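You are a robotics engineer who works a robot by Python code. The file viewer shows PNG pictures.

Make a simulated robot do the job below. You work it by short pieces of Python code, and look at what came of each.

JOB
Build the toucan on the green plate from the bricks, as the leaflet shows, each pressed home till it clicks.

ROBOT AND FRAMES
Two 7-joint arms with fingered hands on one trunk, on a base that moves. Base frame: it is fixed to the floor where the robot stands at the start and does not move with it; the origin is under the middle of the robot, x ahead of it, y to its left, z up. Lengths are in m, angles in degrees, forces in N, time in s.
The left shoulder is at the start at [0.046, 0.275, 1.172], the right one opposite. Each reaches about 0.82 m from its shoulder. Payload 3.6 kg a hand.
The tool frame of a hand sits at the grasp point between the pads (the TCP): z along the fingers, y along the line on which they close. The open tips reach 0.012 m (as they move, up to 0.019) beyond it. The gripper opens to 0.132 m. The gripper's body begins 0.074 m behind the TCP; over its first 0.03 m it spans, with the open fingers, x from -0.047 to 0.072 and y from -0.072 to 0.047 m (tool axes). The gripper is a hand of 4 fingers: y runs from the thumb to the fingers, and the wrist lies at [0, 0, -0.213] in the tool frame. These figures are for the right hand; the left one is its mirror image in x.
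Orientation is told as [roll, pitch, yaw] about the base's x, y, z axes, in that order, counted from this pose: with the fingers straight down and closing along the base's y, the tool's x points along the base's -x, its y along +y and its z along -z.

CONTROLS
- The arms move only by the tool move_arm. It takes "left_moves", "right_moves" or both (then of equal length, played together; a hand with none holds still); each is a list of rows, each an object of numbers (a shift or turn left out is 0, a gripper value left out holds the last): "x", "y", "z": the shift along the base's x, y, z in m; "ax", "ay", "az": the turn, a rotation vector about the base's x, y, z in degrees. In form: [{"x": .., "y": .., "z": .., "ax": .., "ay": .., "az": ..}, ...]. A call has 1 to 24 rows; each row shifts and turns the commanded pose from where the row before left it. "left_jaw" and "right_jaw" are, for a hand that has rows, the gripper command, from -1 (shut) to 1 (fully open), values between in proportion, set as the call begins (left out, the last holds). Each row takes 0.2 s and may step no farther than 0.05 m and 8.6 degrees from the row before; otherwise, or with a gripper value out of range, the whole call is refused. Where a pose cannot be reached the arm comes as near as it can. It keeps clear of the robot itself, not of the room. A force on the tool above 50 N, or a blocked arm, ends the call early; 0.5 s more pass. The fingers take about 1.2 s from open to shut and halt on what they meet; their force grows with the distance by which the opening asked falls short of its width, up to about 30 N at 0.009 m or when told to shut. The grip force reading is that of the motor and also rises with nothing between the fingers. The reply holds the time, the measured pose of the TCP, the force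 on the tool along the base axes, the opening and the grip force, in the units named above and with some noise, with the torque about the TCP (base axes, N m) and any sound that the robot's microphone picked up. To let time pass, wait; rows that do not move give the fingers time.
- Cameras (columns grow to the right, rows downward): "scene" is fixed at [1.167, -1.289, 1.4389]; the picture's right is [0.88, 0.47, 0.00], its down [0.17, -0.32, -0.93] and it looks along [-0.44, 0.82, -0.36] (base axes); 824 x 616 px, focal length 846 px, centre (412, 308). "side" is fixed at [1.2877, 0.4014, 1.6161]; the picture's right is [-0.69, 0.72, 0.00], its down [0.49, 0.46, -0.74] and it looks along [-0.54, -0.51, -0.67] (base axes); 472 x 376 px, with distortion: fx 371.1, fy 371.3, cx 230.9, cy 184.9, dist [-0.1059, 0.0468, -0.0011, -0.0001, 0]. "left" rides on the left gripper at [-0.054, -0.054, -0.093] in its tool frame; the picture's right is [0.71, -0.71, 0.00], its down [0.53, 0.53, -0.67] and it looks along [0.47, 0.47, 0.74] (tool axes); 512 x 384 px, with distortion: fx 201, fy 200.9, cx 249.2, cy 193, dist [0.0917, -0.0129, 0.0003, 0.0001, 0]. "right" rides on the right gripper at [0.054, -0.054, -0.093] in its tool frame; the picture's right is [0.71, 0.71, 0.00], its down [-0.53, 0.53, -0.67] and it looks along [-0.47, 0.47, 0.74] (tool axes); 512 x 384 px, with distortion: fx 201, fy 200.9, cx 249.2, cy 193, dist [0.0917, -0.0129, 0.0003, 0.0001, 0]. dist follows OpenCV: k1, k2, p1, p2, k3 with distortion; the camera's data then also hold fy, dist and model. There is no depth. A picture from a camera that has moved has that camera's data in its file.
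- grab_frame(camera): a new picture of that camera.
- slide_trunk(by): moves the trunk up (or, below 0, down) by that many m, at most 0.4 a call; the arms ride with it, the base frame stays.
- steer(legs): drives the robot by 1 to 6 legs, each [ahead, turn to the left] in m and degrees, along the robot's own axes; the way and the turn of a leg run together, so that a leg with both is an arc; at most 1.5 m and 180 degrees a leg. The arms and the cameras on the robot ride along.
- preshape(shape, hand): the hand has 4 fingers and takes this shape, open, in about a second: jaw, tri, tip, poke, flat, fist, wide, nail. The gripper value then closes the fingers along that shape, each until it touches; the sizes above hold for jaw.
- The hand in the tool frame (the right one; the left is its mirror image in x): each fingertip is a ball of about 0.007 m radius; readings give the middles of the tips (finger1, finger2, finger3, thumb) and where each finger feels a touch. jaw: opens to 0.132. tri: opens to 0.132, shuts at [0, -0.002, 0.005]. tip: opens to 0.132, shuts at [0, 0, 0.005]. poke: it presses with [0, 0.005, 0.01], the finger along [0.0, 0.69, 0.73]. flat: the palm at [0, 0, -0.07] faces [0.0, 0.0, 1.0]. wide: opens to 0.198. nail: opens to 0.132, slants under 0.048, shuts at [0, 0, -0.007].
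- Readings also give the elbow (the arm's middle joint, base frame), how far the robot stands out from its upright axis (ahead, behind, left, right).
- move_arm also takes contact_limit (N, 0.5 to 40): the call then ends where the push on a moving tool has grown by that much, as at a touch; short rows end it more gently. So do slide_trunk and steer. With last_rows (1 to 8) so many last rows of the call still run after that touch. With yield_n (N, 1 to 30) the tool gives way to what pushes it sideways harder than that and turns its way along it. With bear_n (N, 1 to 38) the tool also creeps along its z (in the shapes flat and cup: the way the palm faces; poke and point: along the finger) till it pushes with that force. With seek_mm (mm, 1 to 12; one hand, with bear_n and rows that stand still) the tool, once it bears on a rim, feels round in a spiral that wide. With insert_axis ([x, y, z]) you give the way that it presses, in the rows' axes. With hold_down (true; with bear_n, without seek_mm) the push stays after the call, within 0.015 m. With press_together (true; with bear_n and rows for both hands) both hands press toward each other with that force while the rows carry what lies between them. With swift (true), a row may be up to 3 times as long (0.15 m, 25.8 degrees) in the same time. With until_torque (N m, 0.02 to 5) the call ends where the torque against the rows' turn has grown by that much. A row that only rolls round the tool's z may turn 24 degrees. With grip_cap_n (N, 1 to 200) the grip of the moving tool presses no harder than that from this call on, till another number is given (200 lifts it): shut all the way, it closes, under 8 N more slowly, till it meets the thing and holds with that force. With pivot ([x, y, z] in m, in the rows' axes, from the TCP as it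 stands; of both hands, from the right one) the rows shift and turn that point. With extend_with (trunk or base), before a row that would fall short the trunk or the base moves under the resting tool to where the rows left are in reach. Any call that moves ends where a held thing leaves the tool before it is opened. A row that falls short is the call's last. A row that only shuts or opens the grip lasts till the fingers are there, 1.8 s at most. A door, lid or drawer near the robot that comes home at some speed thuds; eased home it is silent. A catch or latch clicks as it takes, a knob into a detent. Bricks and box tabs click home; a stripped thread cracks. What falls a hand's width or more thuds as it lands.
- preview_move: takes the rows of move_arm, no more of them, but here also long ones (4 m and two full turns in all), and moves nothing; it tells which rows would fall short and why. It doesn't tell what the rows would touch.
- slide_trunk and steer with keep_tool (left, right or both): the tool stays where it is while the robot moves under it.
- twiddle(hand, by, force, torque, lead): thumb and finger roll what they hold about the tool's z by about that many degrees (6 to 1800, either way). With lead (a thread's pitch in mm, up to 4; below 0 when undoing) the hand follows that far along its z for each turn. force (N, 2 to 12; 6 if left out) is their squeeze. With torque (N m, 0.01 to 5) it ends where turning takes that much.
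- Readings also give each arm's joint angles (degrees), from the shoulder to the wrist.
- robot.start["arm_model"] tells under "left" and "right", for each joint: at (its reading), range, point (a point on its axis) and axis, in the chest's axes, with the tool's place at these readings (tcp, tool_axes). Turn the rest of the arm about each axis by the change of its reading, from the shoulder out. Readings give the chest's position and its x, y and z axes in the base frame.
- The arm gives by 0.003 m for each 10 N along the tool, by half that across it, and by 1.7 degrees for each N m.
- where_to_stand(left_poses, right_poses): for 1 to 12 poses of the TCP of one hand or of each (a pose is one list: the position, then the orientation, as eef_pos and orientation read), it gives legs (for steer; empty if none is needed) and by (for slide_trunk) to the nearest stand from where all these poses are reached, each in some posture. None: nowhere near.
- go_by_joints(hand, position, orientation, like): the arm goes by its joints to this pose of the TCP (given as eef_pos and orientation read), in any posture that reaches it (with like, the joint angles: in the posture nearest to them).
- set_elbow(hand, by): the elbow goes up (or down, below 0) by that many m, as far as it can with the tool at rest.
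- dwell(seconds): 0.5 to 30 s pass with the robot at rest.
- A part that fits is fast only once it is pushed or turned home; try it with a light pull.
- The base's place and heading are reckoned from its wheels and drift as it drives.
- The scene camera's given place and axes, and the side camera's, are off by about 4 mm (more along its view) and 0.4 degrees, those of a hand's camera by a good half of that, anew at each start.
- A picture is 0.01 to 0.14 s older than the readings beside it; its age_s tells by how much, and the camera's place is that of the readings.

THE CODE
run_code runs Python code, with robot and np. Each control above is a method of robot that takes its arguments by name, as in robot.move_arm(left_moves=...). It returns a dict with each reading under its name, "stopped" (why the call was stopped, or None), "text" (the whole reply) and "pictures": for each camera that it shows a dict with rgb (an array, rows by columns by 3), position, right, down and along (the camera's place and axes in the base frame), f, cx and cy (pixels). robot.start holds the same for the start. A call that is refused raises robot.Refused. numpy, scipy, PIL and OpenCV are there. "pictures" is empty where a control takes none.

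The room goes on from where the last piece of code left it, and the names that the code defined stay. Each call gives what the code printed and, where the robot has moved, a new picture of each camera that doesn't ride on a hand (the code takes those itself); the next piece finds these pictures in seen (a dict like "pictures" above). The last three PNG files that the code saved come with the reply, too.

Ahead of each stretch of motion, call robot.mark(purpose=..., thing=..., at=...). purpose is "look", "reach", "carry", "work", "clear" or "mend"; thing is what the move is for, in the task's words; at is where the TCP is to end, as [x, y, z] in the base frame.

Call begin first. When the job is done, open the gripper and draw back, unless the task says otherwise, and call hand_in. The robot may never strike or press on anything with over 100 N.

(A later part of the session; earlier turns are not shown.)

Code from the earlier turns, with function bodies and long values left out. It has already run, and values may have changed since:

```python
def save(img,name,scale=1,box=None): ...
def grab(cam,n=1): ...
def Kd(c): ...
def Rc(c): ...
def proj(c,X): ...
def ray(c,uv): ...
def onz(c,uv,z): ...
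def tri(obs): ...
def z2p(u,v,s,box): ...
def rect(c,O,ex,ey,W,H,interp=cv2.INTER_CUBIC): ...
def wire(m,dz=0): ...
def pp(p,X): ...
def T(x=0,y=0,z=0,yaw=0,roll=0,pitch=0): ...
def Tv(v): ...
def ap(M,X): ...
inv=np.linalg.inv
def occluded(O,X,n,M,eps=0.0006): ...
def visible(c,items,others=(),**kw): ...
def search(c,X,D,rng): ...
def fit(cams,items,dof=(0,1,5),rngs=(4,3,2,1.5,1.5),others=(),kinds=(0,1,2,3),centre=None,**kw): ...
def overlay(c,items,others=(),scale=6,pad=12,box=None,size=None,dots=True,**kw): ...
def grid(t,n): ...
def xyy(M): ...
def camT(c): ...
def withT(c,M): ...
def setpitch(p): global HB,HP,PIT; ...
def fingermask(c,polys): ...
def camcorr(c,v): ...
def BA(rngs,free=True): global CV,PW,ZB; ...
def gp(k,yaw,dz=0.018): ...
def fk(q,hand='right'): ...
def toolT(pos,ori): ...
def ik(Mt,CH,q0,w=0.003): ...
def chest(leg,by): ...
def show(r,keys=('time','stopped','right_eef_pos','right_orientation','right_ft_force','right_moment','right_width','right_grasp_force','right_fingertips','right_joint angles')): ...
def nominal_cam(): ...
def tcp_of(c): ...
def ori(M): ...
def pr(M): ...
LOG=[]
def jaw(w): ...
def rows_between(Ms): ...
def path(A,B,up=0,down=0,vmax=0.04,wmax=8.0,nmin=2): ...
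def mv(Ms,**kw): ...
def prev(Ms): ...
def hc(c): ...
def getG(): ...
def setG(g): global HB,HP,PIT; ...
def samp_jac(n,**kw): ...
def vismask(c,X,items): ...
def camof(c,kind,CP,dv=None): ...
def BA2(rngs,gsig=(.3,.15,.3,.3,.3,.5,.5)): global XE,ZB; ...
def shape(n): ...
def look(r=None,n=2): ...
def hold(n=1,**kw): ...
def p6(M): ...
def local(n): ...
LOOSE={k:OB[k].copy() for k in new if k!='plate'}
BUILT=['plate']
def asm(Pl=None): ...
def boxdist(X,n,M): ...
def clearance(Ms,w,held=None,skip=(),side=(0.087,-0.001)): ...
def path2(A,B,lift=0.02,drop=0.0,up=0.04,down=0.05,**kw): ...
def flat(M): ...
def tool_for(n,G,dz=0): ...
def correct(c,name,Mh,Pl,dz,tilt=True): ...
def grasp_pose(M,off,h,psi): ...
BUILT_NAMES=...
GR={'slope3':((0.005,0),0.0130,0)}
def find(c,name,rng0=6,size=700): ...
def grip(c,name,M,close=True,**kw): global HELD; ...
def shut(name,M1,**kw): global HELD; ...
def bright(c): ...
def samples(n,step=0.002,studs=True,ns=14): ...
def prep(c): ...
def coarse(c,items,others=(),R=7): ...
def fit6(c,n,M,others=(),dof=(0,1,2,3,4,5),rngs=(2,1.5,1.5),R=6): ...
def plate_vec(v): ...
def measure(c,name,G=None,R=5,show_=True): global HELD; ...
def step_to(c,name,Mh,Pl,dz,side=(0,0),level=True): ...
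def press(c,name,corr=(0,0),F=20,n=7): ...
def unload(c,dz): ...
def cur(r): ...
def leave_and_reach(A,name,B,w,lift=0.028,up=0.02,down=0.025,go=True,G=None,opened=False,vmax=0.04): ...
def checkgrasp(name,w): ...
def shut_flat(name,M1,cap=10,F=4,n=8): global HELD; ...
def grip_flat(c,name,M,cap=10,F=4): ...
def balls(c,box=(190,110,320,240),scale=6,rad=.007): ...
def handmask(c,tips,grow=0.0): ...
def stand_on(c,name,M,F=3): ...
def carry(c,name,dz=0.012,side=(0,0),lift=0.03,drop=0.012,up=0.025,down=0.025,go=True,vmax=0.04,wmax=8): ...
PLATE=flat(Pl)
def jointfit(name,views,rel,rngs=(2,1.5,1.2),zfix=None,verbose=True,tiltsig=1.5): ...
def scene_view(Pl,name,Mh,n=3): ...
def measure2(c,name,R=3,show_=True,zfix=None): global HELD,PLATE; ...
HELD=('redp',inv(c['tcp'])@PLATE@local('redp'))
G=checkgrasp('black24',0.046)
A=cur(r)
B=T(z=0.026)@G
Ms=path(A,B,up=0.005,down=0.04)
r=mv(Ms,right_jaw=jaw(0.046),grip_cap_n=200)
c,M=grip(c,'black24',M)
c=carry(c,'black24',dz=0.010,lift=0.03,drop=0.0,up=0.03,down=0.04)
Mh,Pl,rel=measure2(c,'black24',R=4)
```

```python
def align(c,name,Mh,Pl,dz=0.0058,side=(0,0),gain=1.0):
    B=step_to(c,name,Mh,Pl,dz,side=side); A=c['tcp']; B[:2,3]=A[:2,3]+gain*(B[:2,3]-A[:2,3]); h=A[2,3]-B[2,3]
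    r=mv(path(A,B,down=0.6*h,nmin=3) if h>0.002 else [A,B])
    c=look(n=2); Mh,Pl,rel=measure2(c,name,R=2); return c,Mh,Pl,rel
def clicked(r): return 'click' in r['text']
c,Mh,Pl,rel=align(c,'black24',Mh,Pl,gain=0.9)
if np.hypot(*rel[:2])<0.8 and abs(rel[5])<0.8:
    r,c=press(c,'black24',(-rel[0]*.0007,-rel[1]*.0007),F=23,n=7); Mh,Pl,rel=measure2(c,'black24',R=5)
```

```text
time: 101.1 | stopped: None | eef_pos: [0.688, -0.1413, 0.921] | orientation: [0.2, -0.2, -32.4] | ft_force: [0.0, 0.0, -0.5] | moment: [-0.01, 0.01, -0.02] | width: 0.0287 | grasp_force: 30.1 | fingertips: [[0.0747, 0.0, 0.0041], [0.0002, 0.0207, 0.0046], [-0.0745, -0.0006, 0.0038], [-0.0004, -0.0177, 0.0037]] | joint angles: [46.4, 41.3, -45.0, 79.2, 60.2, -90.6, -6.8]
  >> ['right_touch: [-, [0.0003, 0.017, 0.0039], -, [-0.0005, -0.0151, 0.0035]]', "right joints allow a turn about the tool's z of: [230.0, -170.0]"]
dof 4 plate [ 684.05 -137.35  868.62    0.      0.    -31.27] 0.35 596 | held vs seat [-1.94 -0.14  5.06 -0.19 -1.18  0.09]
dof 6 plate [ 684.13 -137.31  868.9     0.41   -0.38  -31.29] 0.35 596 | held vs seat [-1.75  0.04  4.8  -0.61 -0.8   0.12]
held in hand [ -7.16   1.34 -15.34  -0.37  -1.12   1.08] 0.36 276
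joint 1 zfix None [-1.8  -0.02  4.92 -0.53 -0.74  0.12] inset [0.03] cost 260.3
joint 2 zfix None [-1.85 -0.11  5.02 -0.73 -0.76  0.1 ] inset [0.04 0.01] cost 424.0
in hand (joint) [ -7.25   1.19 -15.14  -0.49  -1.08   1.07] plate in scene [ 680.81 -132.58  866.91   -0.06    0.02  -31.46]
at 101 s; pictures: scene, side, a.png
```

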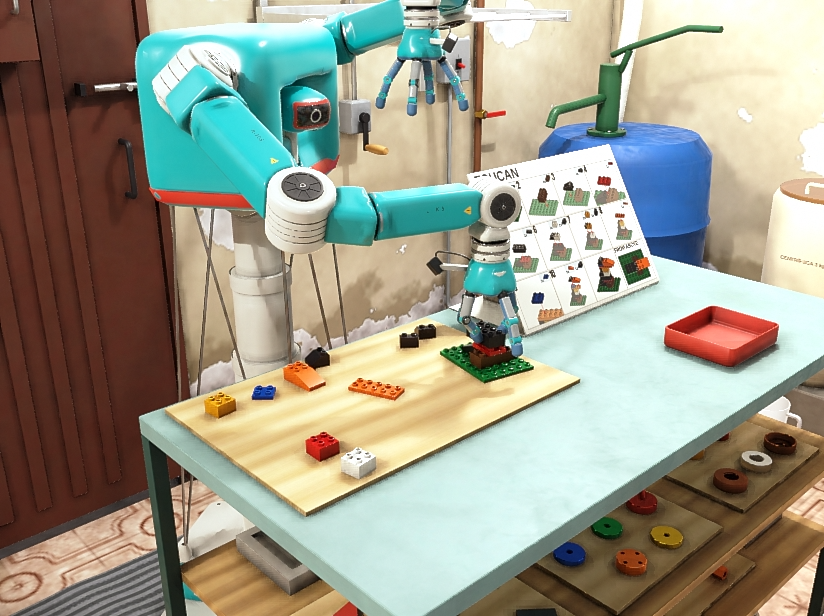

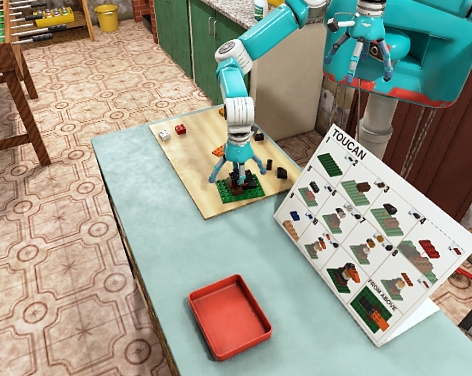

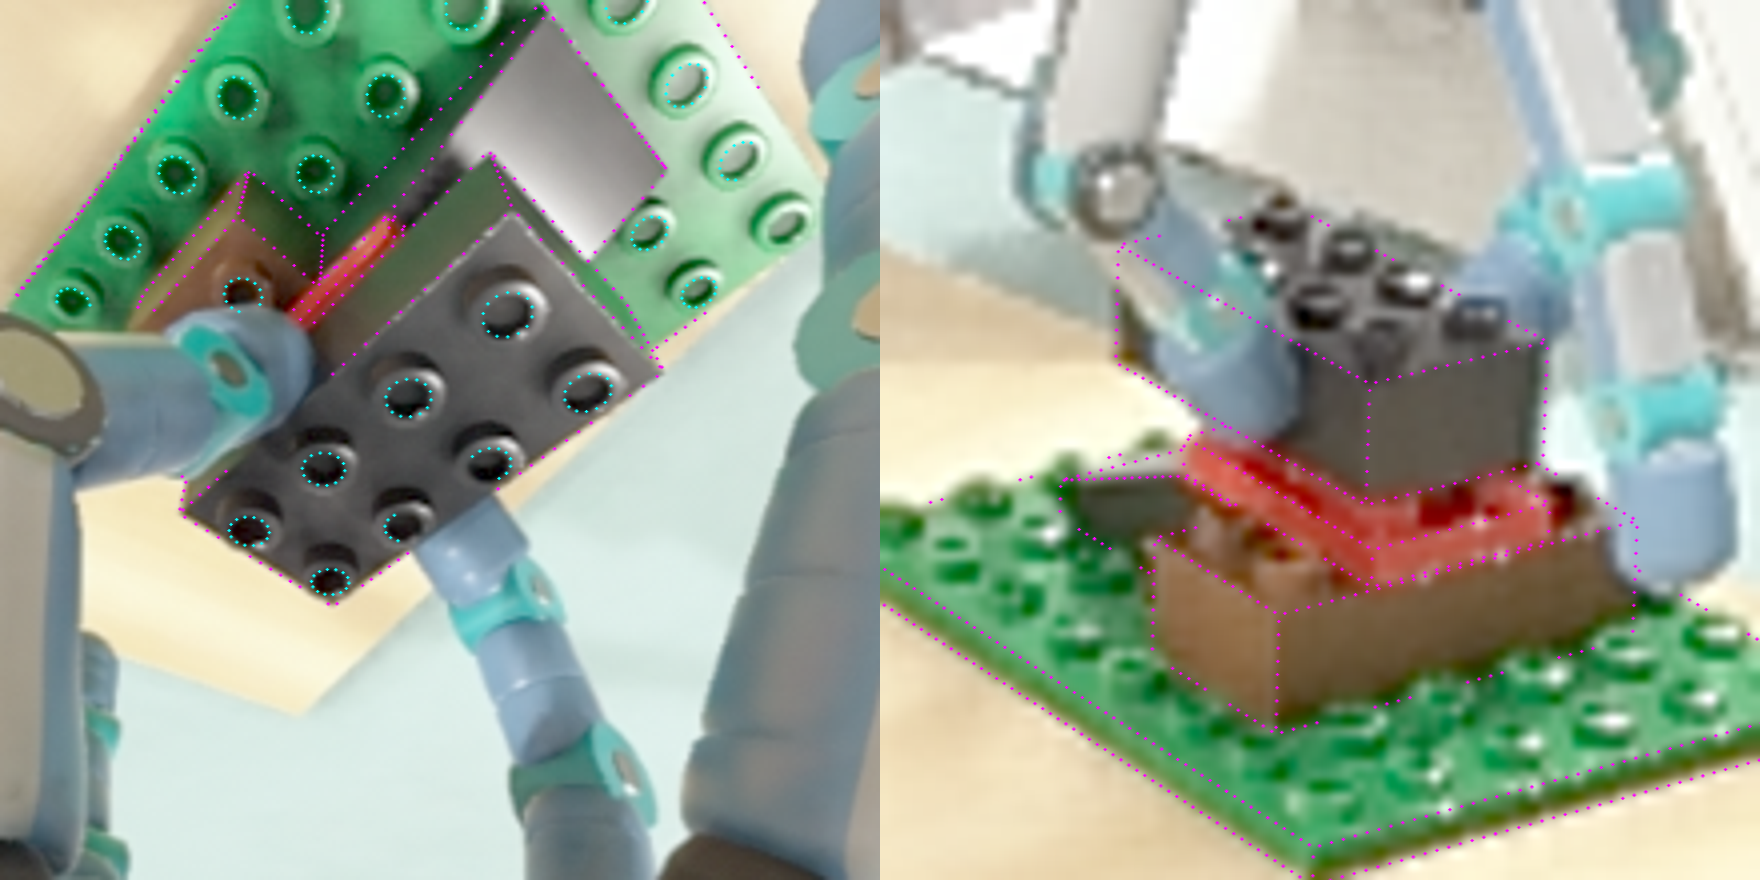

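```python
def align(c,name,Mh,Pl,dz=0.0060,side=(0,0),gain=1.0,settle=2):
    B=step_to(c,name,Mh,Pl,dz,side=side); A=c['tcp']; B[:2,3]=A[:2,3]+gain*(B[:2,3]-A[:2,3]); h=A[2,3]-B[2,3]
    print('cmd in plate axes',(inv(PLATE)[:3,:3]@(B[:3,3]-A[:3,3])*1e3).round(2))
    r=mv((path(A,B,down=0.6*h,nmin=3) if h>0.002 else [A,B])+[B]*settle)
    c=look(n=2); Mh,Pl,rel=measure2(c,name,R=2); return c,Mh,Pl,rel
c,Mh,Pl,rel=align(c,'black24',Mh,Pl,dz=0.0054,gain=0.85)
if np.hypot(*rel[:2])<0.8 and abs(rel[5])<0.8:
    r,c=press(c,'black24',(-rel[0]*.0007,-rel[1]*.0007),F=23,n=7); Mh,Pl,rel=measure2(c,'black24',R=5)
```

```text
cmd in plate axes [1.61 0.15 0.39]
time: 101.8 | stopped: None | eef_pos: [0.6889, -0.1441, 0.9217] | orientation: [0.2, -0.2, -32.4] | ft_force: [-0.2, 0.2, 0.3] | moment: [-0.03, 0.03, -0.01] | width: 0.0287 | grasp_force: 30.0 | fingertips: [[0.0747, 0.0, 0.0041], [0.0002, 0.0207, 0.0046], [-0.0745, -0.0006, 0.0038], [-0.0004, -0.0177, 0.0037]] | joint angles: [46.5, 41.4, -44.9, 79.0, 60.3, -90.6, -7.1]
  >> ['right_mean force: [-0.02, -0.36, 0.03]', 'right_touch: [-, [0.0005, 0.017, 0.0039], -, [0.0001, -0.0151, 0.0044]]', "right joints allow a turn about the tool's z of: [230.0, -170.0]"]
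dof 4 plate [ 684.41 -137.21  868.96    0.      0.    -31.28] 0.34 608 | held vs seat [-0.31 -0.34  5.88 -0.27 -1.24  0.05]
dof 6 plate [ 684.5  -137.19  869.13    0.3    -0.3   -31.31] 0.35 589 | held vs seat [-0.18 -0.21  5.71 -0.58 -0.94  0.09]
held in hand [ -7.15   1.36 -15.36  -0.39  -1.13   1.05] 0.36 275
joint 1 zfix None [-0.24 -0.29  5.86 -0.5  -0.83  0.1 ] inset [0.03] cost 267.4
joint 2 zfix None [-0.29 -0.38  6.   -0.53 -0.79  0.1 ] inset [ 0.06 -0.  ] cost 413.9
in hand (joint) [ -7.28   1.21 -15.08  -0.35  -1.04   1.06] plate in scene [ 680.76 -132.47  866.85   -0.05    0.02  -31.44]
time: 103.4 | stopped: None | eef_pos: [0.6894, -0.1434, 0.9144] | orientation: [0.2, -0.3, -32.1] | ft_force: [-3.8, -4.1, 22.4] | moment: [-0.05, 0.04, 0.01] | width: 0.0296 | grasp_force: 29.7 | fingertips: [[0.0747, 0.0, 0.0041], [0.001, 0.0187, 0.0042], [-0.0745, -0.0006, 0.0038], [-0.0004, -0.0177, 0.0037]] | joint angles: [46.3, 40.5, -45.3, 77.1, 59.6, -89.4, -8.0]
  >> ['right_mean force: [-2.81, -2.44, 16.62]', 'right_touch: [-, [-0.0005, 0.0163, 0.0039], -, [-0.0002, -0.0148, 0.0039]]', "right joints allow a turn about the tool's z of: [230.0, -170.0]", 'heard: click']
dof 4 plate [ 685.36 -138.54  867.61    0.      0.    -31.18] 0.36 554 | held vs seat [-0.02 -0.    0.23  0.29 -0.44 -0.01]
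dof 6 plate [ 685.48 -138.52  867.81    0.41   -0.38  -31.22] 0.35 533 | held vs seat [ 0.11  0.14  0.04 -0.12 -0.06  0.03]
held in hand [ -7.48   1.07 -13.06   0.04   0.     1.01] 0.4 273
joint 1 zfix None [ 0.    0.02  0.25 -0.12 -0.01  0.05] inset [0.06] cost 255.2
joint 2 zfix None [ 0.03  0.04  0.22 -0.1   0.03  0.07] inset [0.05 0.23] cost 400.3
in hand (joint) [ -7.57   0.96 -12.86   0.09   0.05   1.05] plate in scene [ 680.92 -133.82  867.57   -0.03    0.04  -31.24]
at 103 s; pictures: scene, side, a.png
```

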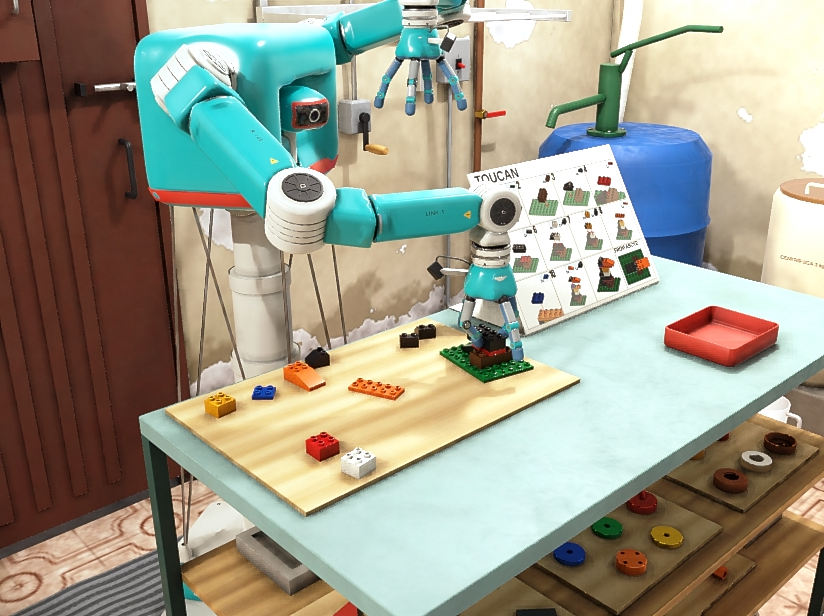

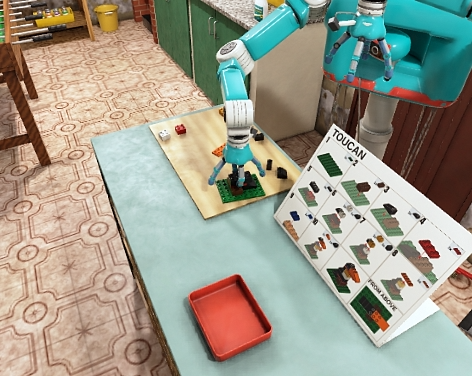

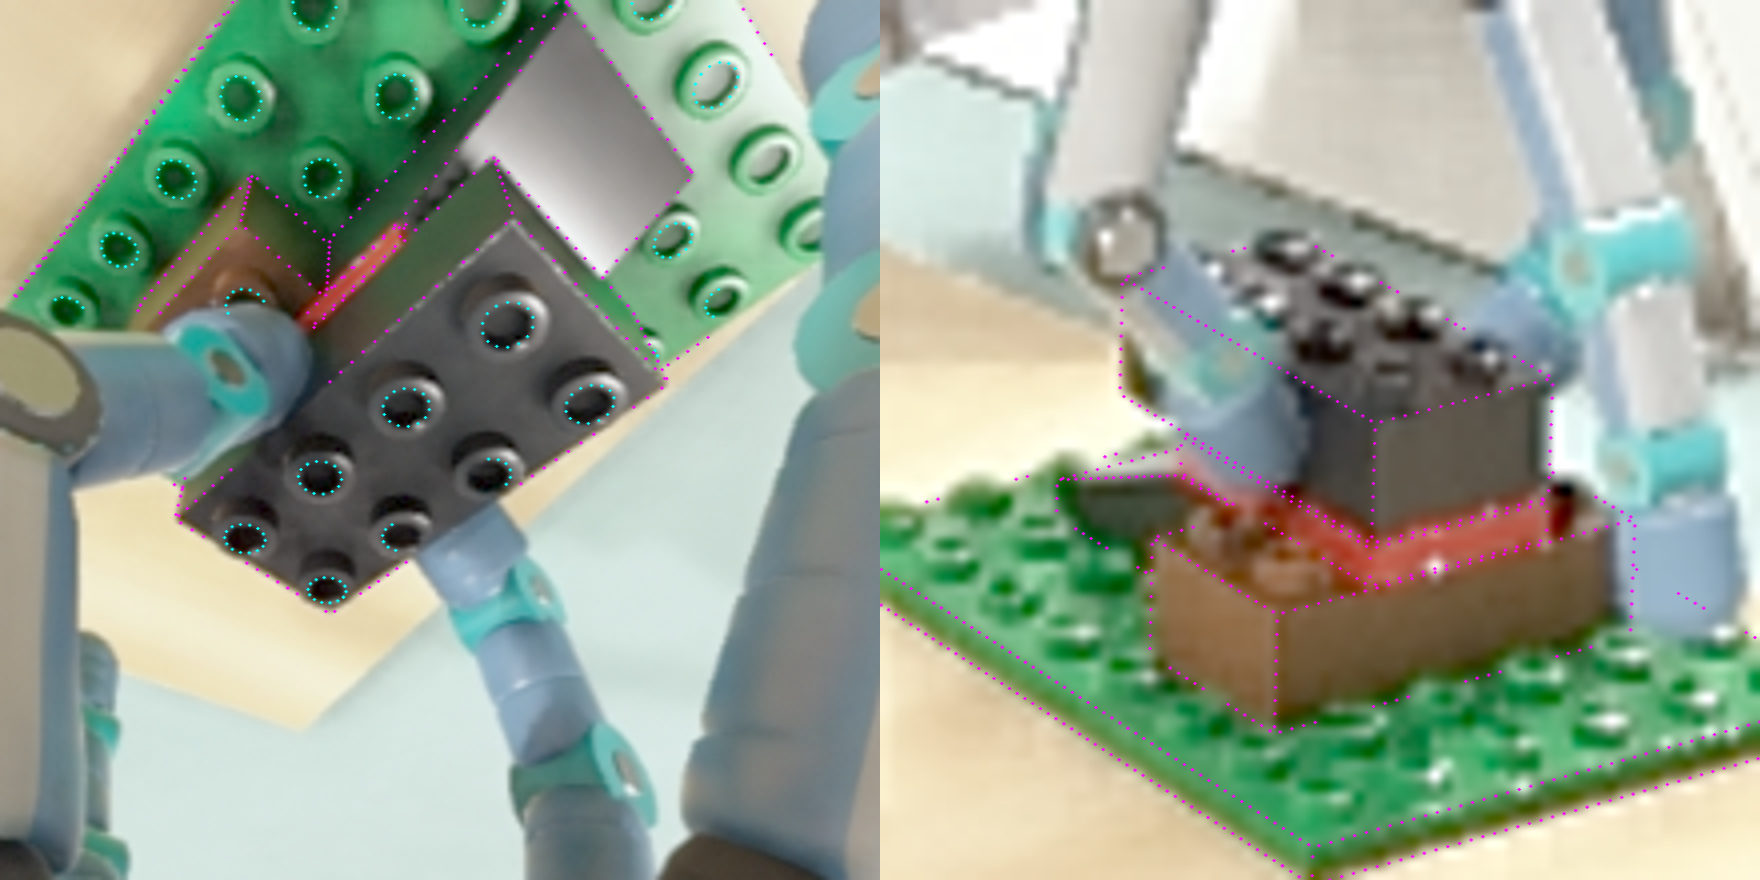

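```python
def clearance(Ms,w,held=None,skip=(),side=(0.087,-0.001),nail=False,lim=0.012):
    y=w/2+.007
    if nail: pts=[(0,s*a,b,.008) for s in(1,-1) for a,b in((y,-.007),(y+.016,-.012))]
    else: pts=[(0,s*a,b,r_) for s in(1,-1) for a,b,r_ in((y,.005,.0075),(y+.009,-.009,.0085))]
    for sg in(1,-1): pts+=[(sg*side[0],0,side[1],.0075),(sg*(side[0]-.009),0,side[1]-.014,.009),(sg*(side[0]+.003),0,side[1]-.003,.0075)]
    pts=np.array(pts); lab=['pinch']*4+['side']*6
    if held:
        P=samples(held[0],step=.006,studs=False)[0]; P=ap(held[1],P[P[:,2]<.001]); pts=np.vstack([pts,np.c_[P,np.zeros(len(P))]]); lab+=['held']*len(P)
    lab=np.array(lab); fine=[]
    for A,B in zip(Ms[:-1],Ms[1:]):
        a,b=pr(A),pr(B)
        for u in np.linspace(0,1,5): v=a+(b-a)*u; fine.append(toolT(v[:3],v[3:]))
    X=np.concatenate([ap(M,pts[:,:3]) for M in fine]); rad=np.tile(pts[:,3],len(fine)); L=np.tile(lab,len(fine)); out=[]; worst=1
    for n,M in list(LOOSE.items())+asm():
        if n in skip: continue
        d=boxdist(X,n,M)-rad
        for l in('pinch','side','held'):
            if (L==l).any() and d[L==l].min()<lim: out.append('%s-%s %.1f'%(l,n,d[L==l].min()*1e3)); worst=min(worst,d[L==l].min())
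    print('clearances <12mm:',out); return worst
def release(c,w):
    F=LOG[-1]['right_ft_force'][2]; A=c['tcp']; B=T(z=max(0,F)*0.00057)@A
    robot.mark(purpose='clear',thing=BUILT_NAMES[BUILT[-1]],at=(T(z=.03)@A)[:3,3].tolist())
    r=mv([A,B,B],right_jaw=jaw(w)); return cur(r)
def reach(A,name,w,above=0.026,lift=0.022,up=0.015,down=0.05,go=True,**kw):
    G=grasp_pose(LOOSE[name],*GR[name]); B=T(z=above)@G
    Ms=path2(A,B,lift=lift,up=up,down=down); print('rows',len(Ms)-1)
    wst=min(clearance(Ms[1:],w,side=(0.077,0.004)),clearance(Ms[1:],w,side=(0.097,-0.009)))
    if not go: prev(Ms); return
    assert wst>0.002
    robot.mark(purpose='reach',thing=BUILT_NAMES[name],at=G[:3,3].tolist())
    r=mv(Ms+[B],right_jaw=jaw(w),**kw); c=look(n=2); print('reached - planned',(pr(c['tcp'])-pr(B))); return c
BUILT.append('black24'); PLATE[2,3]=0.8687
GR['white']=((0,0),0.0125,-90); G=checkgrasp('white',0.042)
A=release(c,0.042)
c=reach(A,'white',0.042)
M=find(c,'white')
```

```text
white [   0.6697   -0.5093    0.8879    0.        0.     -101.418 ]
clearances <12mm: ['pinch-red22 3.8', 'pinch-white 4.9']
clearances <12mm: ['pinch-red22 3.8', 'pinch-white 4.9']
clearances <12mm: ['pinch-red22 3.8', 'pinch-white 4.9']
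time: 104.3 | stopped: None | eef_pos: [0.6894, -0.1437, 0.914] | orientation: [-0.1, 0.0, -32.4] | ft_force: [-0.1, -0.1, -0.2] | moment: [0.02, -0.02, 0.0] | width: 0.0397 | grasp_force: 0.1 | fingertips: [[0.0789, -0.0003, 0.0033], [-0.0007, 0.0246, 0.0035], [-0.078, 0.0001, 0.0029], [0.0001, -0.024, 0.0042]] | joint angles: [46.3, 40.7, -45.3, 77.6, 59.9, -89.9, -7.7]
  >> ["right joints allow a turn about the tool's z of: [230.0, -170.0]"]
rows 12
clearances <12mm: ['pinch-black24 2.7']
clearances <12mm: ['pinch-black24 2.7']
time: 107.1 | stopped: None | eef_pos: [0.6696, -0.5071, 0.9142] | orientation: [0.1, -0.1, -101.3] | ft_force: [0.5, 0.0, 0.9] | moment: [0.0, 0.0, -0.01] | width: 0.0427 | grasp_force: 0.1 | fingertips: [[0.0961, 0.0, -0.0086], [0.0001, 0.0275, 0.0058], [-0.0944, 0.0, -0.007], [-0.0002, -0.0277, 0.0046]] | joint angles: [20.5, 67.1, -20.1, 64.1, 71.1, -81.7, 15.3]
  >> ["right joints allow a turn about the tool's z of: [160.0, -190.0]"]
reached - planned [-0.0003  0.001  -0.     -0.0767 -0.1435  0.1224]
was [ 669.69 -509.33  869.6     0.      0.    -11.42] 
3dof [ 668.47 -510.77  869.92    0.      0.    -11.56] 0.23 199 
4dof [ 668.74 -511.2   869.      0.      0.    -11.42] 0.22 198
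at 107 s; pictures: scene, side, a.png
```

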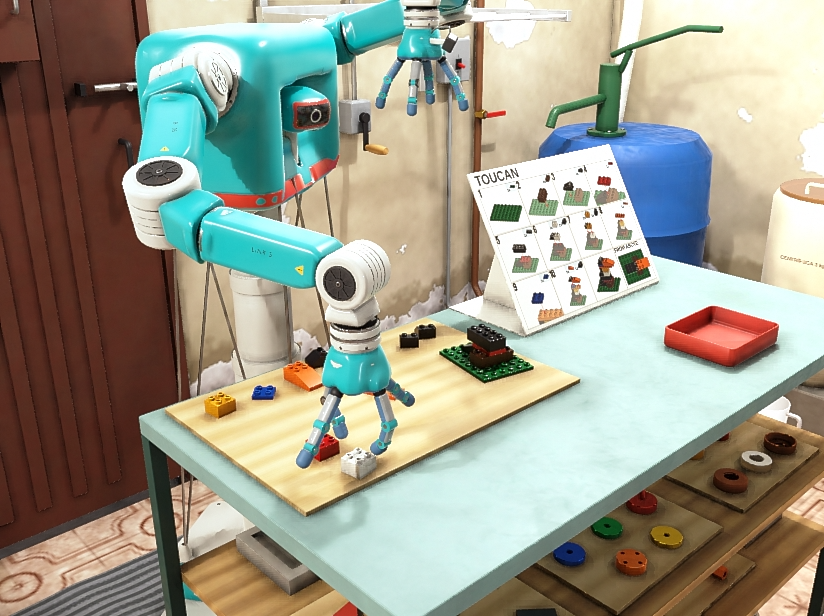

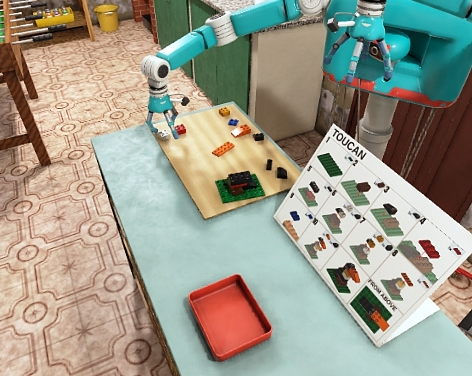

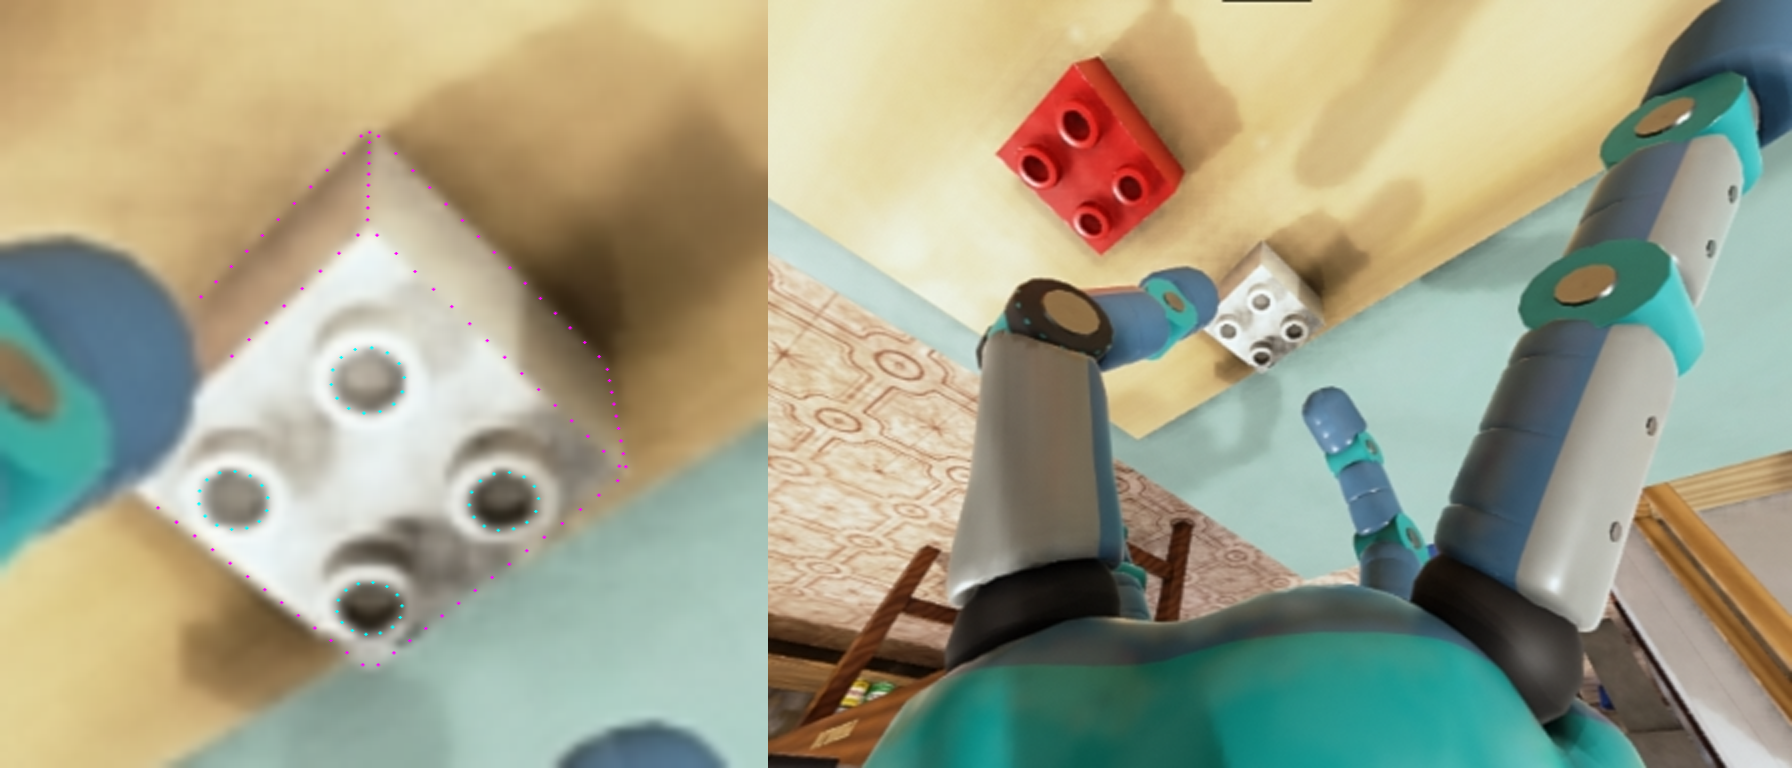

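```python
def grip(c,name,M,close=True,**kw):
    G=grasp_pose(M,*GR[name]); A=c['tcp']
    oa=ori(A); og=ori(G); G=toolT(G[:3,3],[0,0,oa[2]+(og[2]-oa[2]+180)%360-180])
    Ms=path(A,G,down=0.016,vmax=0.012,nmin=3); r=mv(Ms,**kw)
    c1=look(n=1); M1,e,m=fit6(c1,name,M,dof=(0,1,2,5)); rel=p6(inv(grasp_pose(M1,*GR[name]))@c1['tcp']); print('tool vs wanted (tool axes)',rel,round(e,2),m)
    if close and np.abs(rel[:3]).max()<3 and e<.55: return shut(name,M1)
    return c1,M1
def carry(c,name,dz=0.012,side=(0,0),lift=0.03,drop=0.012,up=0.025,down=0.025,go=True,vmax=0.04,wmax=8,nail=False,settle=2,minclear=0.002):
    G=HELD[1]; seat=tool_for(name,G); o=ori(seat); S=toolT(seat[:3,3],[0,0,o[2]]); S[:3,3]+=(PLATE@local(name))[:3,3]-(S@G)[:3,3]
    B=T(*plate_vec([side[0],side[1],dz]))@S
    Ms=path2(c['tcp'],B,lift=lift,drop=drop,up=up,down=down,vmax=vmax,wmax=wmax); print('rows',len(Ms)-1,pr(B)); wst=clearance(Ms[1:],0.026,HELD,side=(.077,.004),nail=nail)
    if not go: prev(Ms); return
    assert wst>minclear
    robot.mark(purpose='carry',thing=BUILT_NAMES[name],at=S[:3,3].tolist())
    mv(Ms+[B]*settle); return look(n=3)
M=M@T(yaw=-90); LOOSE['white']=M; GR['white']=((0,0),0.013,0)
c,M=grip(c,'white',M)
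assert HELD[0]=='white' and LOG[-1]['right_grasp_force']>20
c=carry(c,'white',dz=0.010,lift=0.03,drop=0.0,up=0.05,down=0.05)
Mh,Pl,rel=measure2(c,'white',R=4)
```

```text
time: 108.1 | stopped: None | eef_pos: [0.6706, -0.5102, 0.8872] | orientation: [0.1, -0.2, -101.2] | ft_force: [0.3, 0.4, -0.1] | moment: [-0.01, 0.01, 0.05] | width: 0.0427 | grasp_force: 0.0 | fingertips: [[0.0961, 0.0, -0.0086], [0.0001, 0.0275, 0.0058], [-0.0944, 0.0, -0.007], [-0.0002, -0.0277, 0.0046]] | joint angles: [20.9, 64.4, -21.2, 59.8, 69.6, -78.9, 13.0]
  >> ["right joints allow a turn about the tool's z of: [210.0, -180.0]"]
tool vs wanted (tool axes) [-0.15  0.5   1.1   0.   -0.11  0.1 ] 0.22 180
time: 109.6 | stopped: None | eef_pos: [0.6704, -0.5102, 0.8875] | orientation: [0.1, -0.2, -101.2] | ft_force: [-0.2, 0.2, -1.4] | moment: [-0.04, -0.01, 0.01] | width: 0.0293 | grasp_force: 29.8 | fingertips: [[0.0883, 0.0004, -0.0021], [0.0002, 0.0198, 0.0036], [-0.0848, 0.0001, -0.002], [0.0004, -0.0182, 0.0042]] | joint angles: [20.8, 64.4, -21.2, 59.9, 69.5, -78.9, 13.1]
  >> ['right_mean force: [-0.1, 0.06, 0.21]', 'right_touch: [-, [-0.0001, 0.0171, 0.0041], -, [-0.0001, -0.0142, 0.0035]]', "right joints allow a turn about the tool's z of: [210.0, -180.0]"]
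in hand [ -0.13   0.72 -16.03  -1.16   0.03  -0.18] 0.18 145
rows 12 [  0.6989  -0.1475   0.9459   0.       0.     -31.0427]
clearances <12mm: ['pinch-black24 9.9', 'held-black24 6.0']
time: 112.7 | stopped: None | eef_pos: [0.6974, -0.1475, 0.9471] | orientation: [0.2, 0.0, -31.2] | ft_force: [0.3, 0.2, 0.5] | moment: [-0.01, 0.0, 0.01] | width: 0.0289 | grasp_force: 30.1 | fingertips: [[0.0761, -0.0001, 0.0027], [0.0002, 0.0198, 0.0036], [-0.0769, 0.0002, 0.0034], [0.0004, -0.0182, 0.0042]] | joint angles: [48.2, 42.4, -42.9, 79.3, 61.7, -93.5, -9.0]
  >> ['right_mean force: [-0.24, -0.07, 0.06]', 'right_touch: [-, [0.0008, 0.0173, 0.0044], -, [0.0, -0.0146, 0.0034]]', "right joints allow a turn about the tool's z of: [210.0, -160.0]"]
dof 4 plate [ 684.42 -137.37  868.3     0.      0.    -31.17] 0.42 961 | held vs seat [-0.23 -0.2  11.66 -1.36  0.33 -0.37]
dof 6 plate [ 684.41 -137.41  868.27   -0.15   -0.05  -31.19] 0.4 961 | held vs seat [-0.19 -0.33 11.67 -1.21  0.38 -0.35]
held in hand [ -0.34   0.56 -16.11  -1.55   0.31  -0.42] 0.16 151
joint 1 zfix None [ 0.26  0.19 10.95 -0.94  0.22 -0.27] inset [-0.14] cost 362.2
joint 2 zfix None [ 0.74  0.7  10.04 -0.64  0.27 -0.15] inset [-0.27 -0.28] cost 530.7
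in hand (joint) [  0.57   1.63 -17.7   -1.04   0.19  -0.22] plate in scene [ 682.01 -136.35  868.9     0.02    0.05  -31.4 ]
at 113 s; pictures: scene, side, a.png
```

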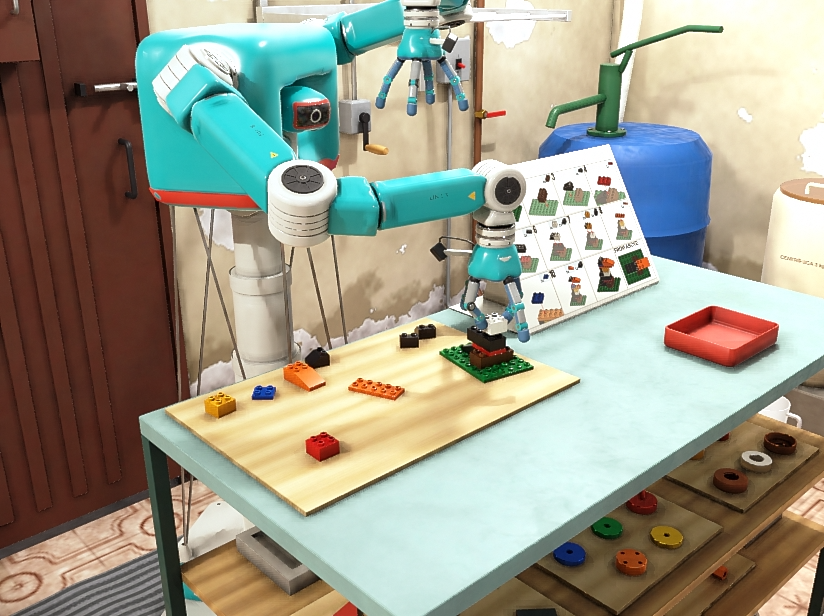

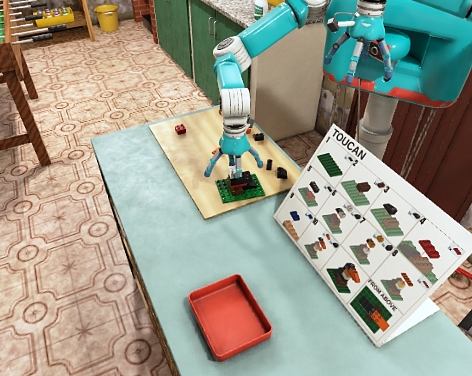

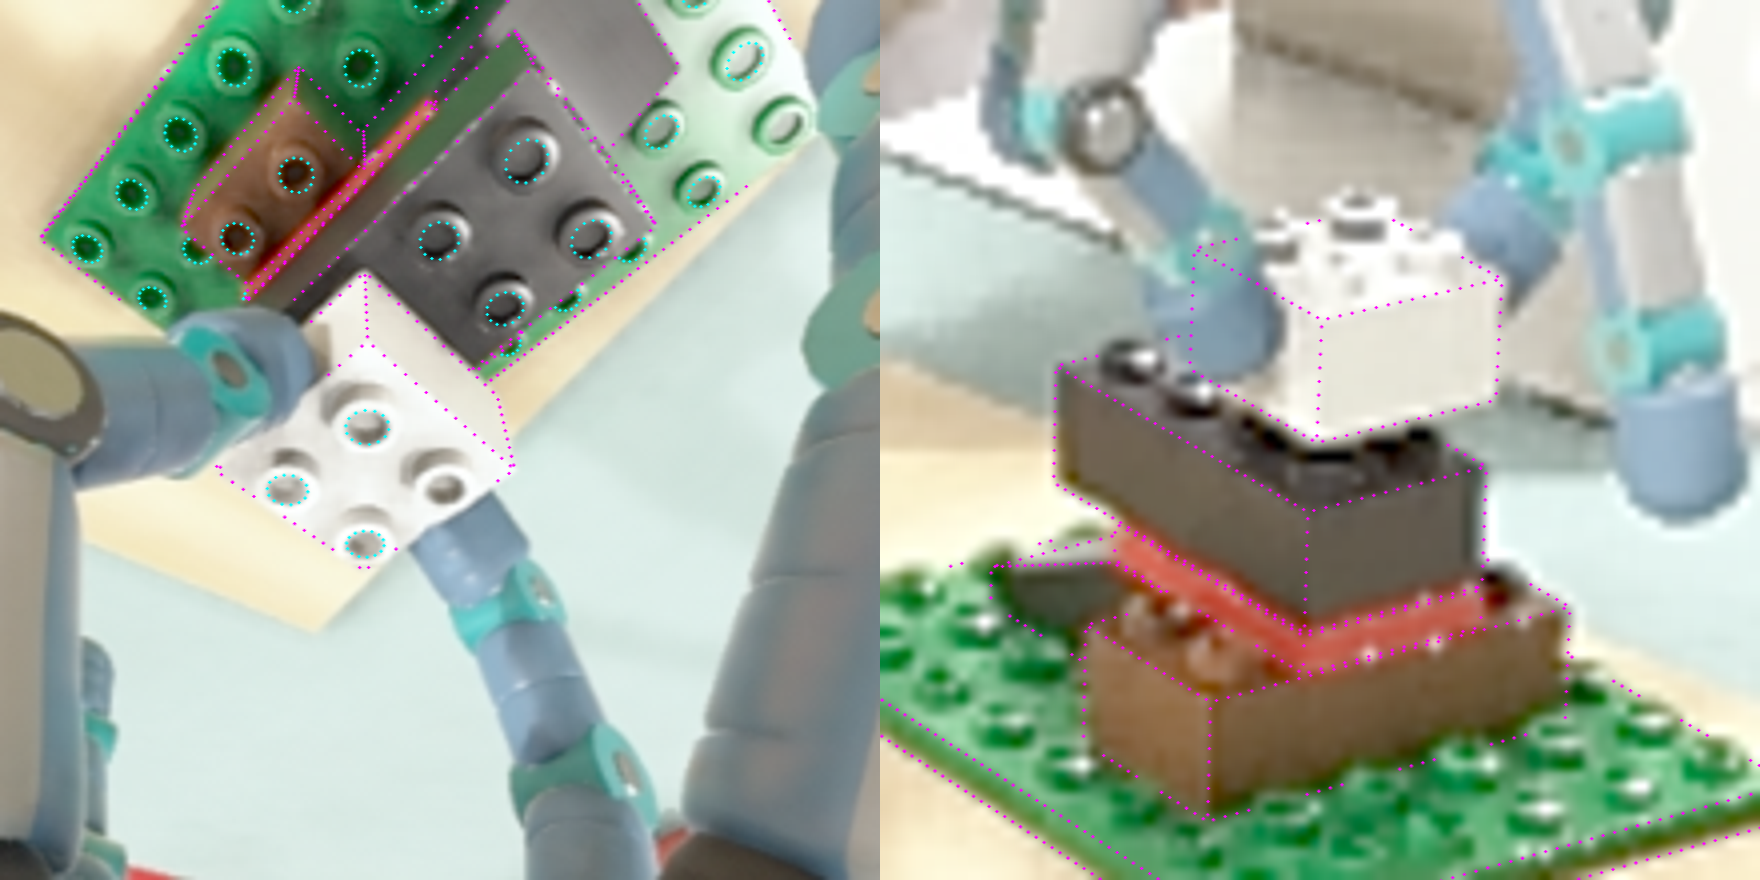

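```python
def finish(c,name,Mh,Pl,F=19,side=(0,0),dz=0.006,tol=0.75):
    c,Mh,Pl,rel=align(c,name,Mh,Pl,gain=0.9,side=side,dz=dz)
    if np.hypot(*rel[:2])<tol and abs(rel[5])<1.0:
        r,c=press(c,name,(-rel[0]*.0007,-rel[1]*.0007),F=F,n=7); Mh,Pl,rel=measure2(c,name,R=5)
    return c,Mh,Pl,rel
c,Mh,Pl,rel=finish(c,'white',Mh,Pl)
```

```text
cmd in plate axes [-0.65 -0.61 -4.03]
time: 113.8 | stopped: None | eef_pos: [0.6971, -0.1484, 0.9429] | orientation: [-0.2, 0.3, -31.1] | ft_force: [-0.7, -0.3, -0.1] | moment: [0.0, -0.04, -0.01] | width: 0.029 | grasp_force: 30.2 | fingertips: [[0.0761, -0.0001, 0.0027], [0.0002, 0.0198, 0.0036], [-0.0751, 0.0003, 0.0043], [0.0004, -0.0182, 0.0042]] | joint angles: [48.0, 42.1, -43.2, 78.6, 61.6, -93.4, -9.3]
  >> ['right_mean force: [0.0, -0.08, -0.06]', 'right_touch: [-, [0.0, 0.0168, 0.0038], -, [-0.0006, -0.0148, 0.0043]]', "right joints allow a turn about the tool's z of: [230.0, -160.0]"]
dof 4 plate [ 684.51 -138.26  868.38    0.      0.    -31.41] 0.43 918 | held vs seat [-1.18 -1.53  7.07 -1.76  0.59 -0.31]
dof 6 plate [ 684.53 -138.29  868.4    -0.08   -0.12  -31.44] 0.41 917 | held vs seat [-1.09 -1.59  7.02 -1.68  0.71 -0.29]
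held in hand [ -0.37   0.54 -16.03  -1.48   0.31  -0.38] 0.1 152
joint 1 zfix None [-0.5  -0.96  6.06 -1.32  0.52 -0.18] inset [-0.18] cost 351.3
joint 2 zfix None [-0.08 -0.54  5.22 -1.22  0.61 -0.12] inset [-0.29 -0.32] cost 536.8
in hand (joint) [  0.61   1.65 -17.77  -1.1    0.19  -0.21] plate in scene [ 682.48 -137.53  869.5    -0.02    0.02  -31.39]
time: 115.6 | stopped: None | eef_pos: [0.6967, -0.1475, 0.9349] | orientation: [0.2, -0.1, -31.1] | ft_force: [-3.8, -1.2, 18.8] | moment: [-0.02, 0.02, -0.02] | width: 0.0312 | grasp_force: 30.1 | fingertips: [[0.0761, -0.0001, 0.0027], [-0.0001, 0.019, 0.0042], [-0.0751, 0.0003, 0.0043], [-0.0008, -0.0179, 0.0024]] | joint angles: [47.7, 41.4, -43.5, 77.2, 60.8, -92.0, -10.0]
  >> ['right_mean force: [-2.28, -1.37, 14.41]', 'right_touch: [-, [0.0, 0.0165, 0.0028], -, [0.0008, -0.0154, 0.0028]]', "right joints allow a turn about the tool's z of: [230.0, -160.0]", 'heard: click']
dof 4 plate [ 684.65 -140.21  867.93    0.      0.    -31.49] 0.42 883 | held vs seat [-0.61 -0.83  1.18 -1.08  0.28 -0.28]
dof 6 plate [ 684.66 -140.22  867.93   -0.02   -0.06  -31.5 ] 0.41 883 | held vs seat [-0.58 -0.84  1.17 -1.06  0.33 -0.27]
held in hand [ -0.37   0.25 -14.13  -1.06   0.24  -0.43] 0.12 162
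joint 1 zfix None [-0.2  -0.43  0.61 -0.86  0.18 -0.2 ] inset [-0.12] cost 345.4
joint 2 zfix None [ 0.21  0.05 -0.18 -0.59  0.2  -0.14] inset [-0.24 -0.3 ] cost 519.4
in hand (joint) [  0.41   1.17 -15.43  -0.62   0.09  -0.3 ] plate in scene [ 681.46 -134.87  867.86   -0.03    0.03  -31.6 ]
at 116 s; pictures: scene, side, a.png
```

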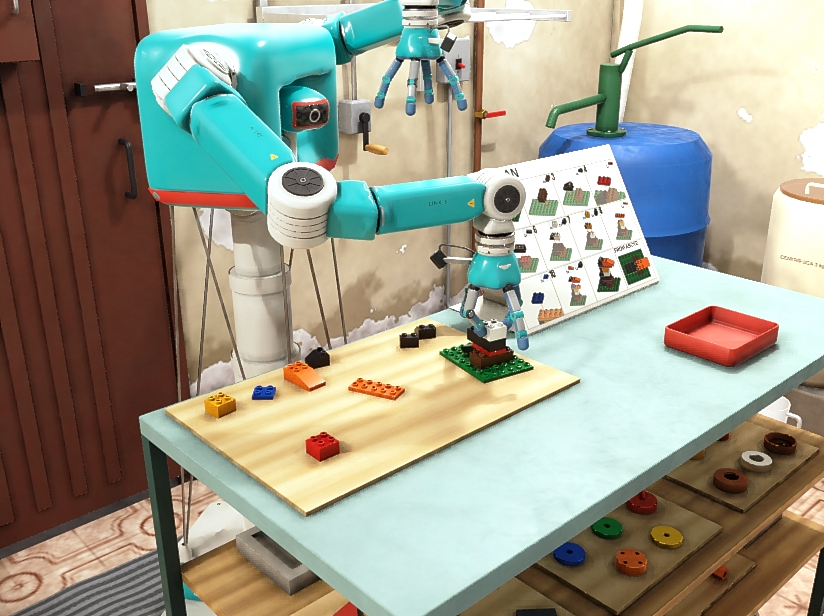

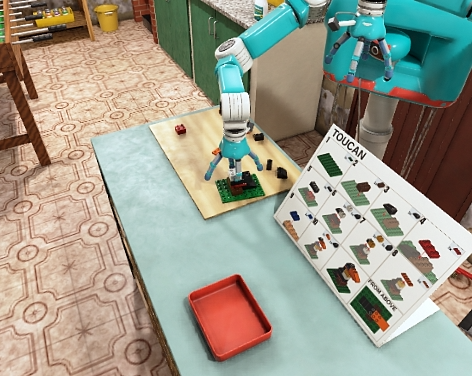

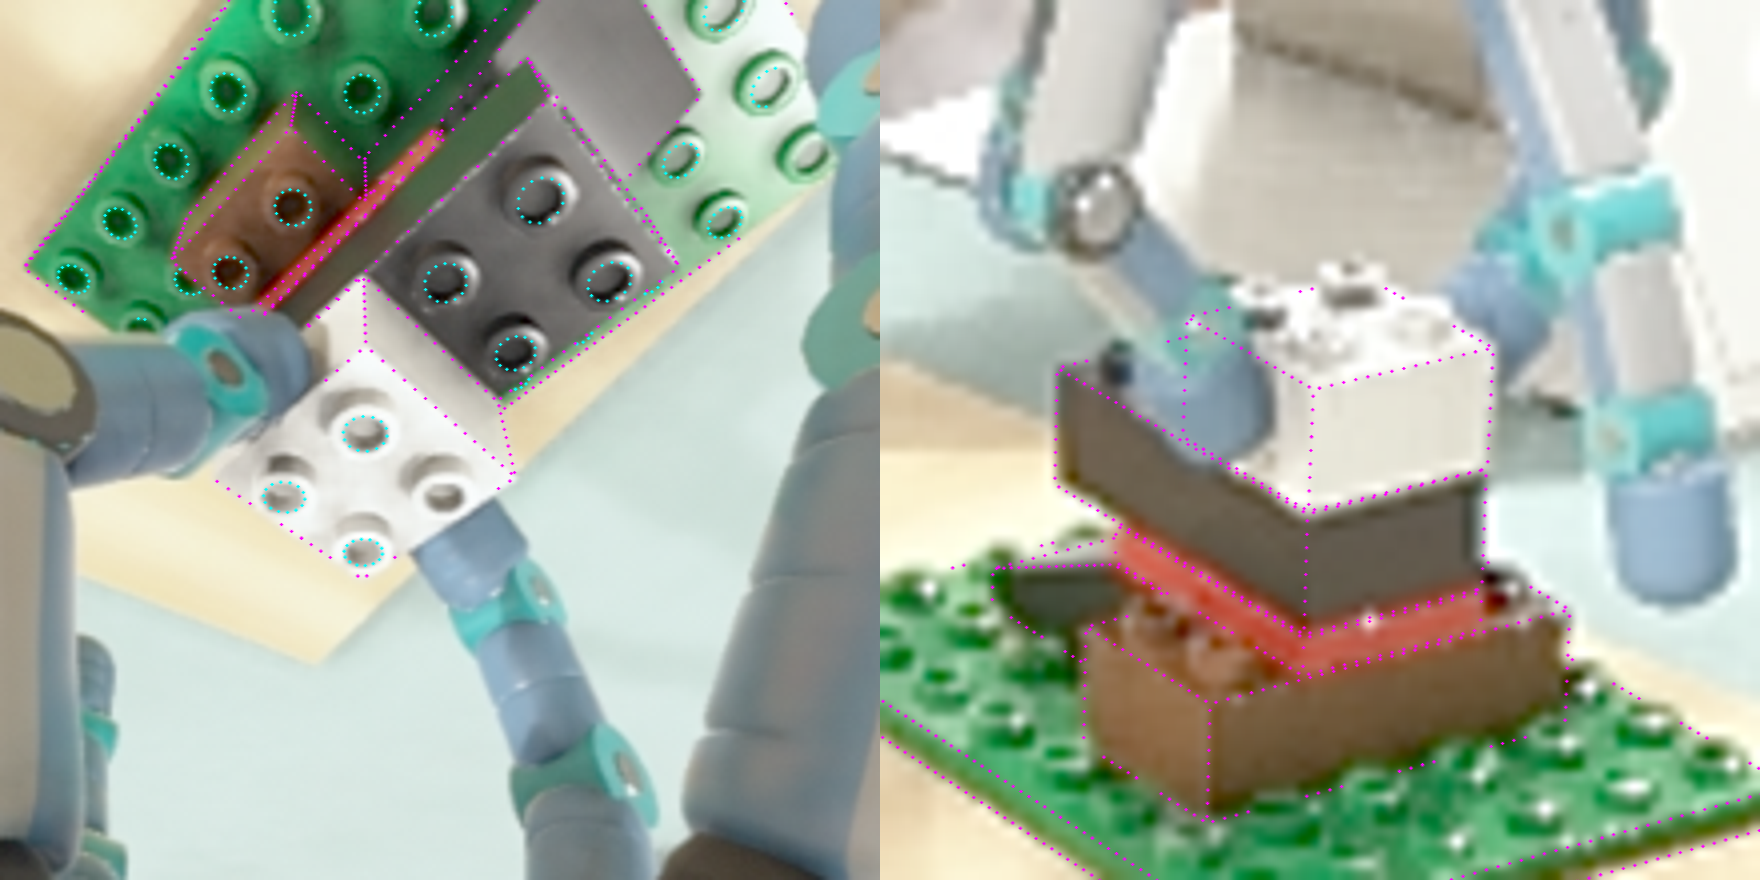

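```python
BUILT.append('white'); PLATE=T(0.6846,-0.1385,0.8687,-31.45)
GR['slopeA']=((0.003,0),0.0125,0); G=checkgrasp('slopeA',0.042)
A=release(c,0.042)
c=reach(A,'slopeA',0.042,up=0.02,down=0.06)
M=find(c,'slopeA')
```

```text
slopeA [  0.5487  -0.0889   0.8879   0.       0.     -48.9521]
clearances <12mm: ['pinch-slopeA 4.9', 'side-plate 0.9']
clearances <12mm: ['pinch-slopeA 4.9', 'side-plate 4.6']
clearances <12mm: ['pinch-slopeA 4.9']
time: 116.6 | stopped: None | eef_pos: [0.6964, -0.1476, 0.9341] | orientation: [-0.2, 0.3, -31.3] | ft_force: [0.0, -0.2, -0.3] | moment: [0.0, 0.0, 0.02] | width: 0.04 | grasp_force: 0.1 | fingertips: [[0.0772, 0.0007, 0.0019], [-0.0003, 0.0243, 0.0046], [-0.0783, -0.0003, 0.0037], [0.0004, -0.024, 0.0035]] | joint angles: [47.6, 41.5, -43.5, 77.7, 61.1, -92.5, -9.6]
  >> ["right joints allow a turn about the tool's z of: [230.0, -160.0]"]
rows 7
clearances <12mm: ['pinch-white 5.9']
clearances <12mm: ['pinch-white 5.9']
time: 118.4 | stopped: None | eef_pos: [0.5477, -0.0865, 0.915] | orientation: [0.4, -0.1, -48.6] | ft_force: [-0.3, 0.3, 0.3] | moment: [-0.01, 0.0, -0.02] | width: 0.0418 | grasp_force: 0.1 | fingertips: [[0.096, 0.0, -0.0088], [-0.0004, 0.0261, 0.0045], [-0.0897, 0.0, -0.0044], [0.0001, -0.0272, 0.0044]] | joint angles: [37.2, 39.2, -48.8, 108.3, 53.8, -98.3, 34.1]
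  >> ["right joints allow a turn about the tool's z of: [150.0, -220.0]"]
reached - planned [ 0.001   0.0028  0.0005  0.2899 -0.1025  0.2997]
was [546.78 -86.62 869.6    0.     0.   -48.95] 
3dof [547.2  -86.32 869.93   0.     0.   -49.29] 0.55 163 
4dof [548.27 -86.19 867.93   0.     0.   -48.69] 0.15 165
at 118 s; pictures: scene, side, a.png
```

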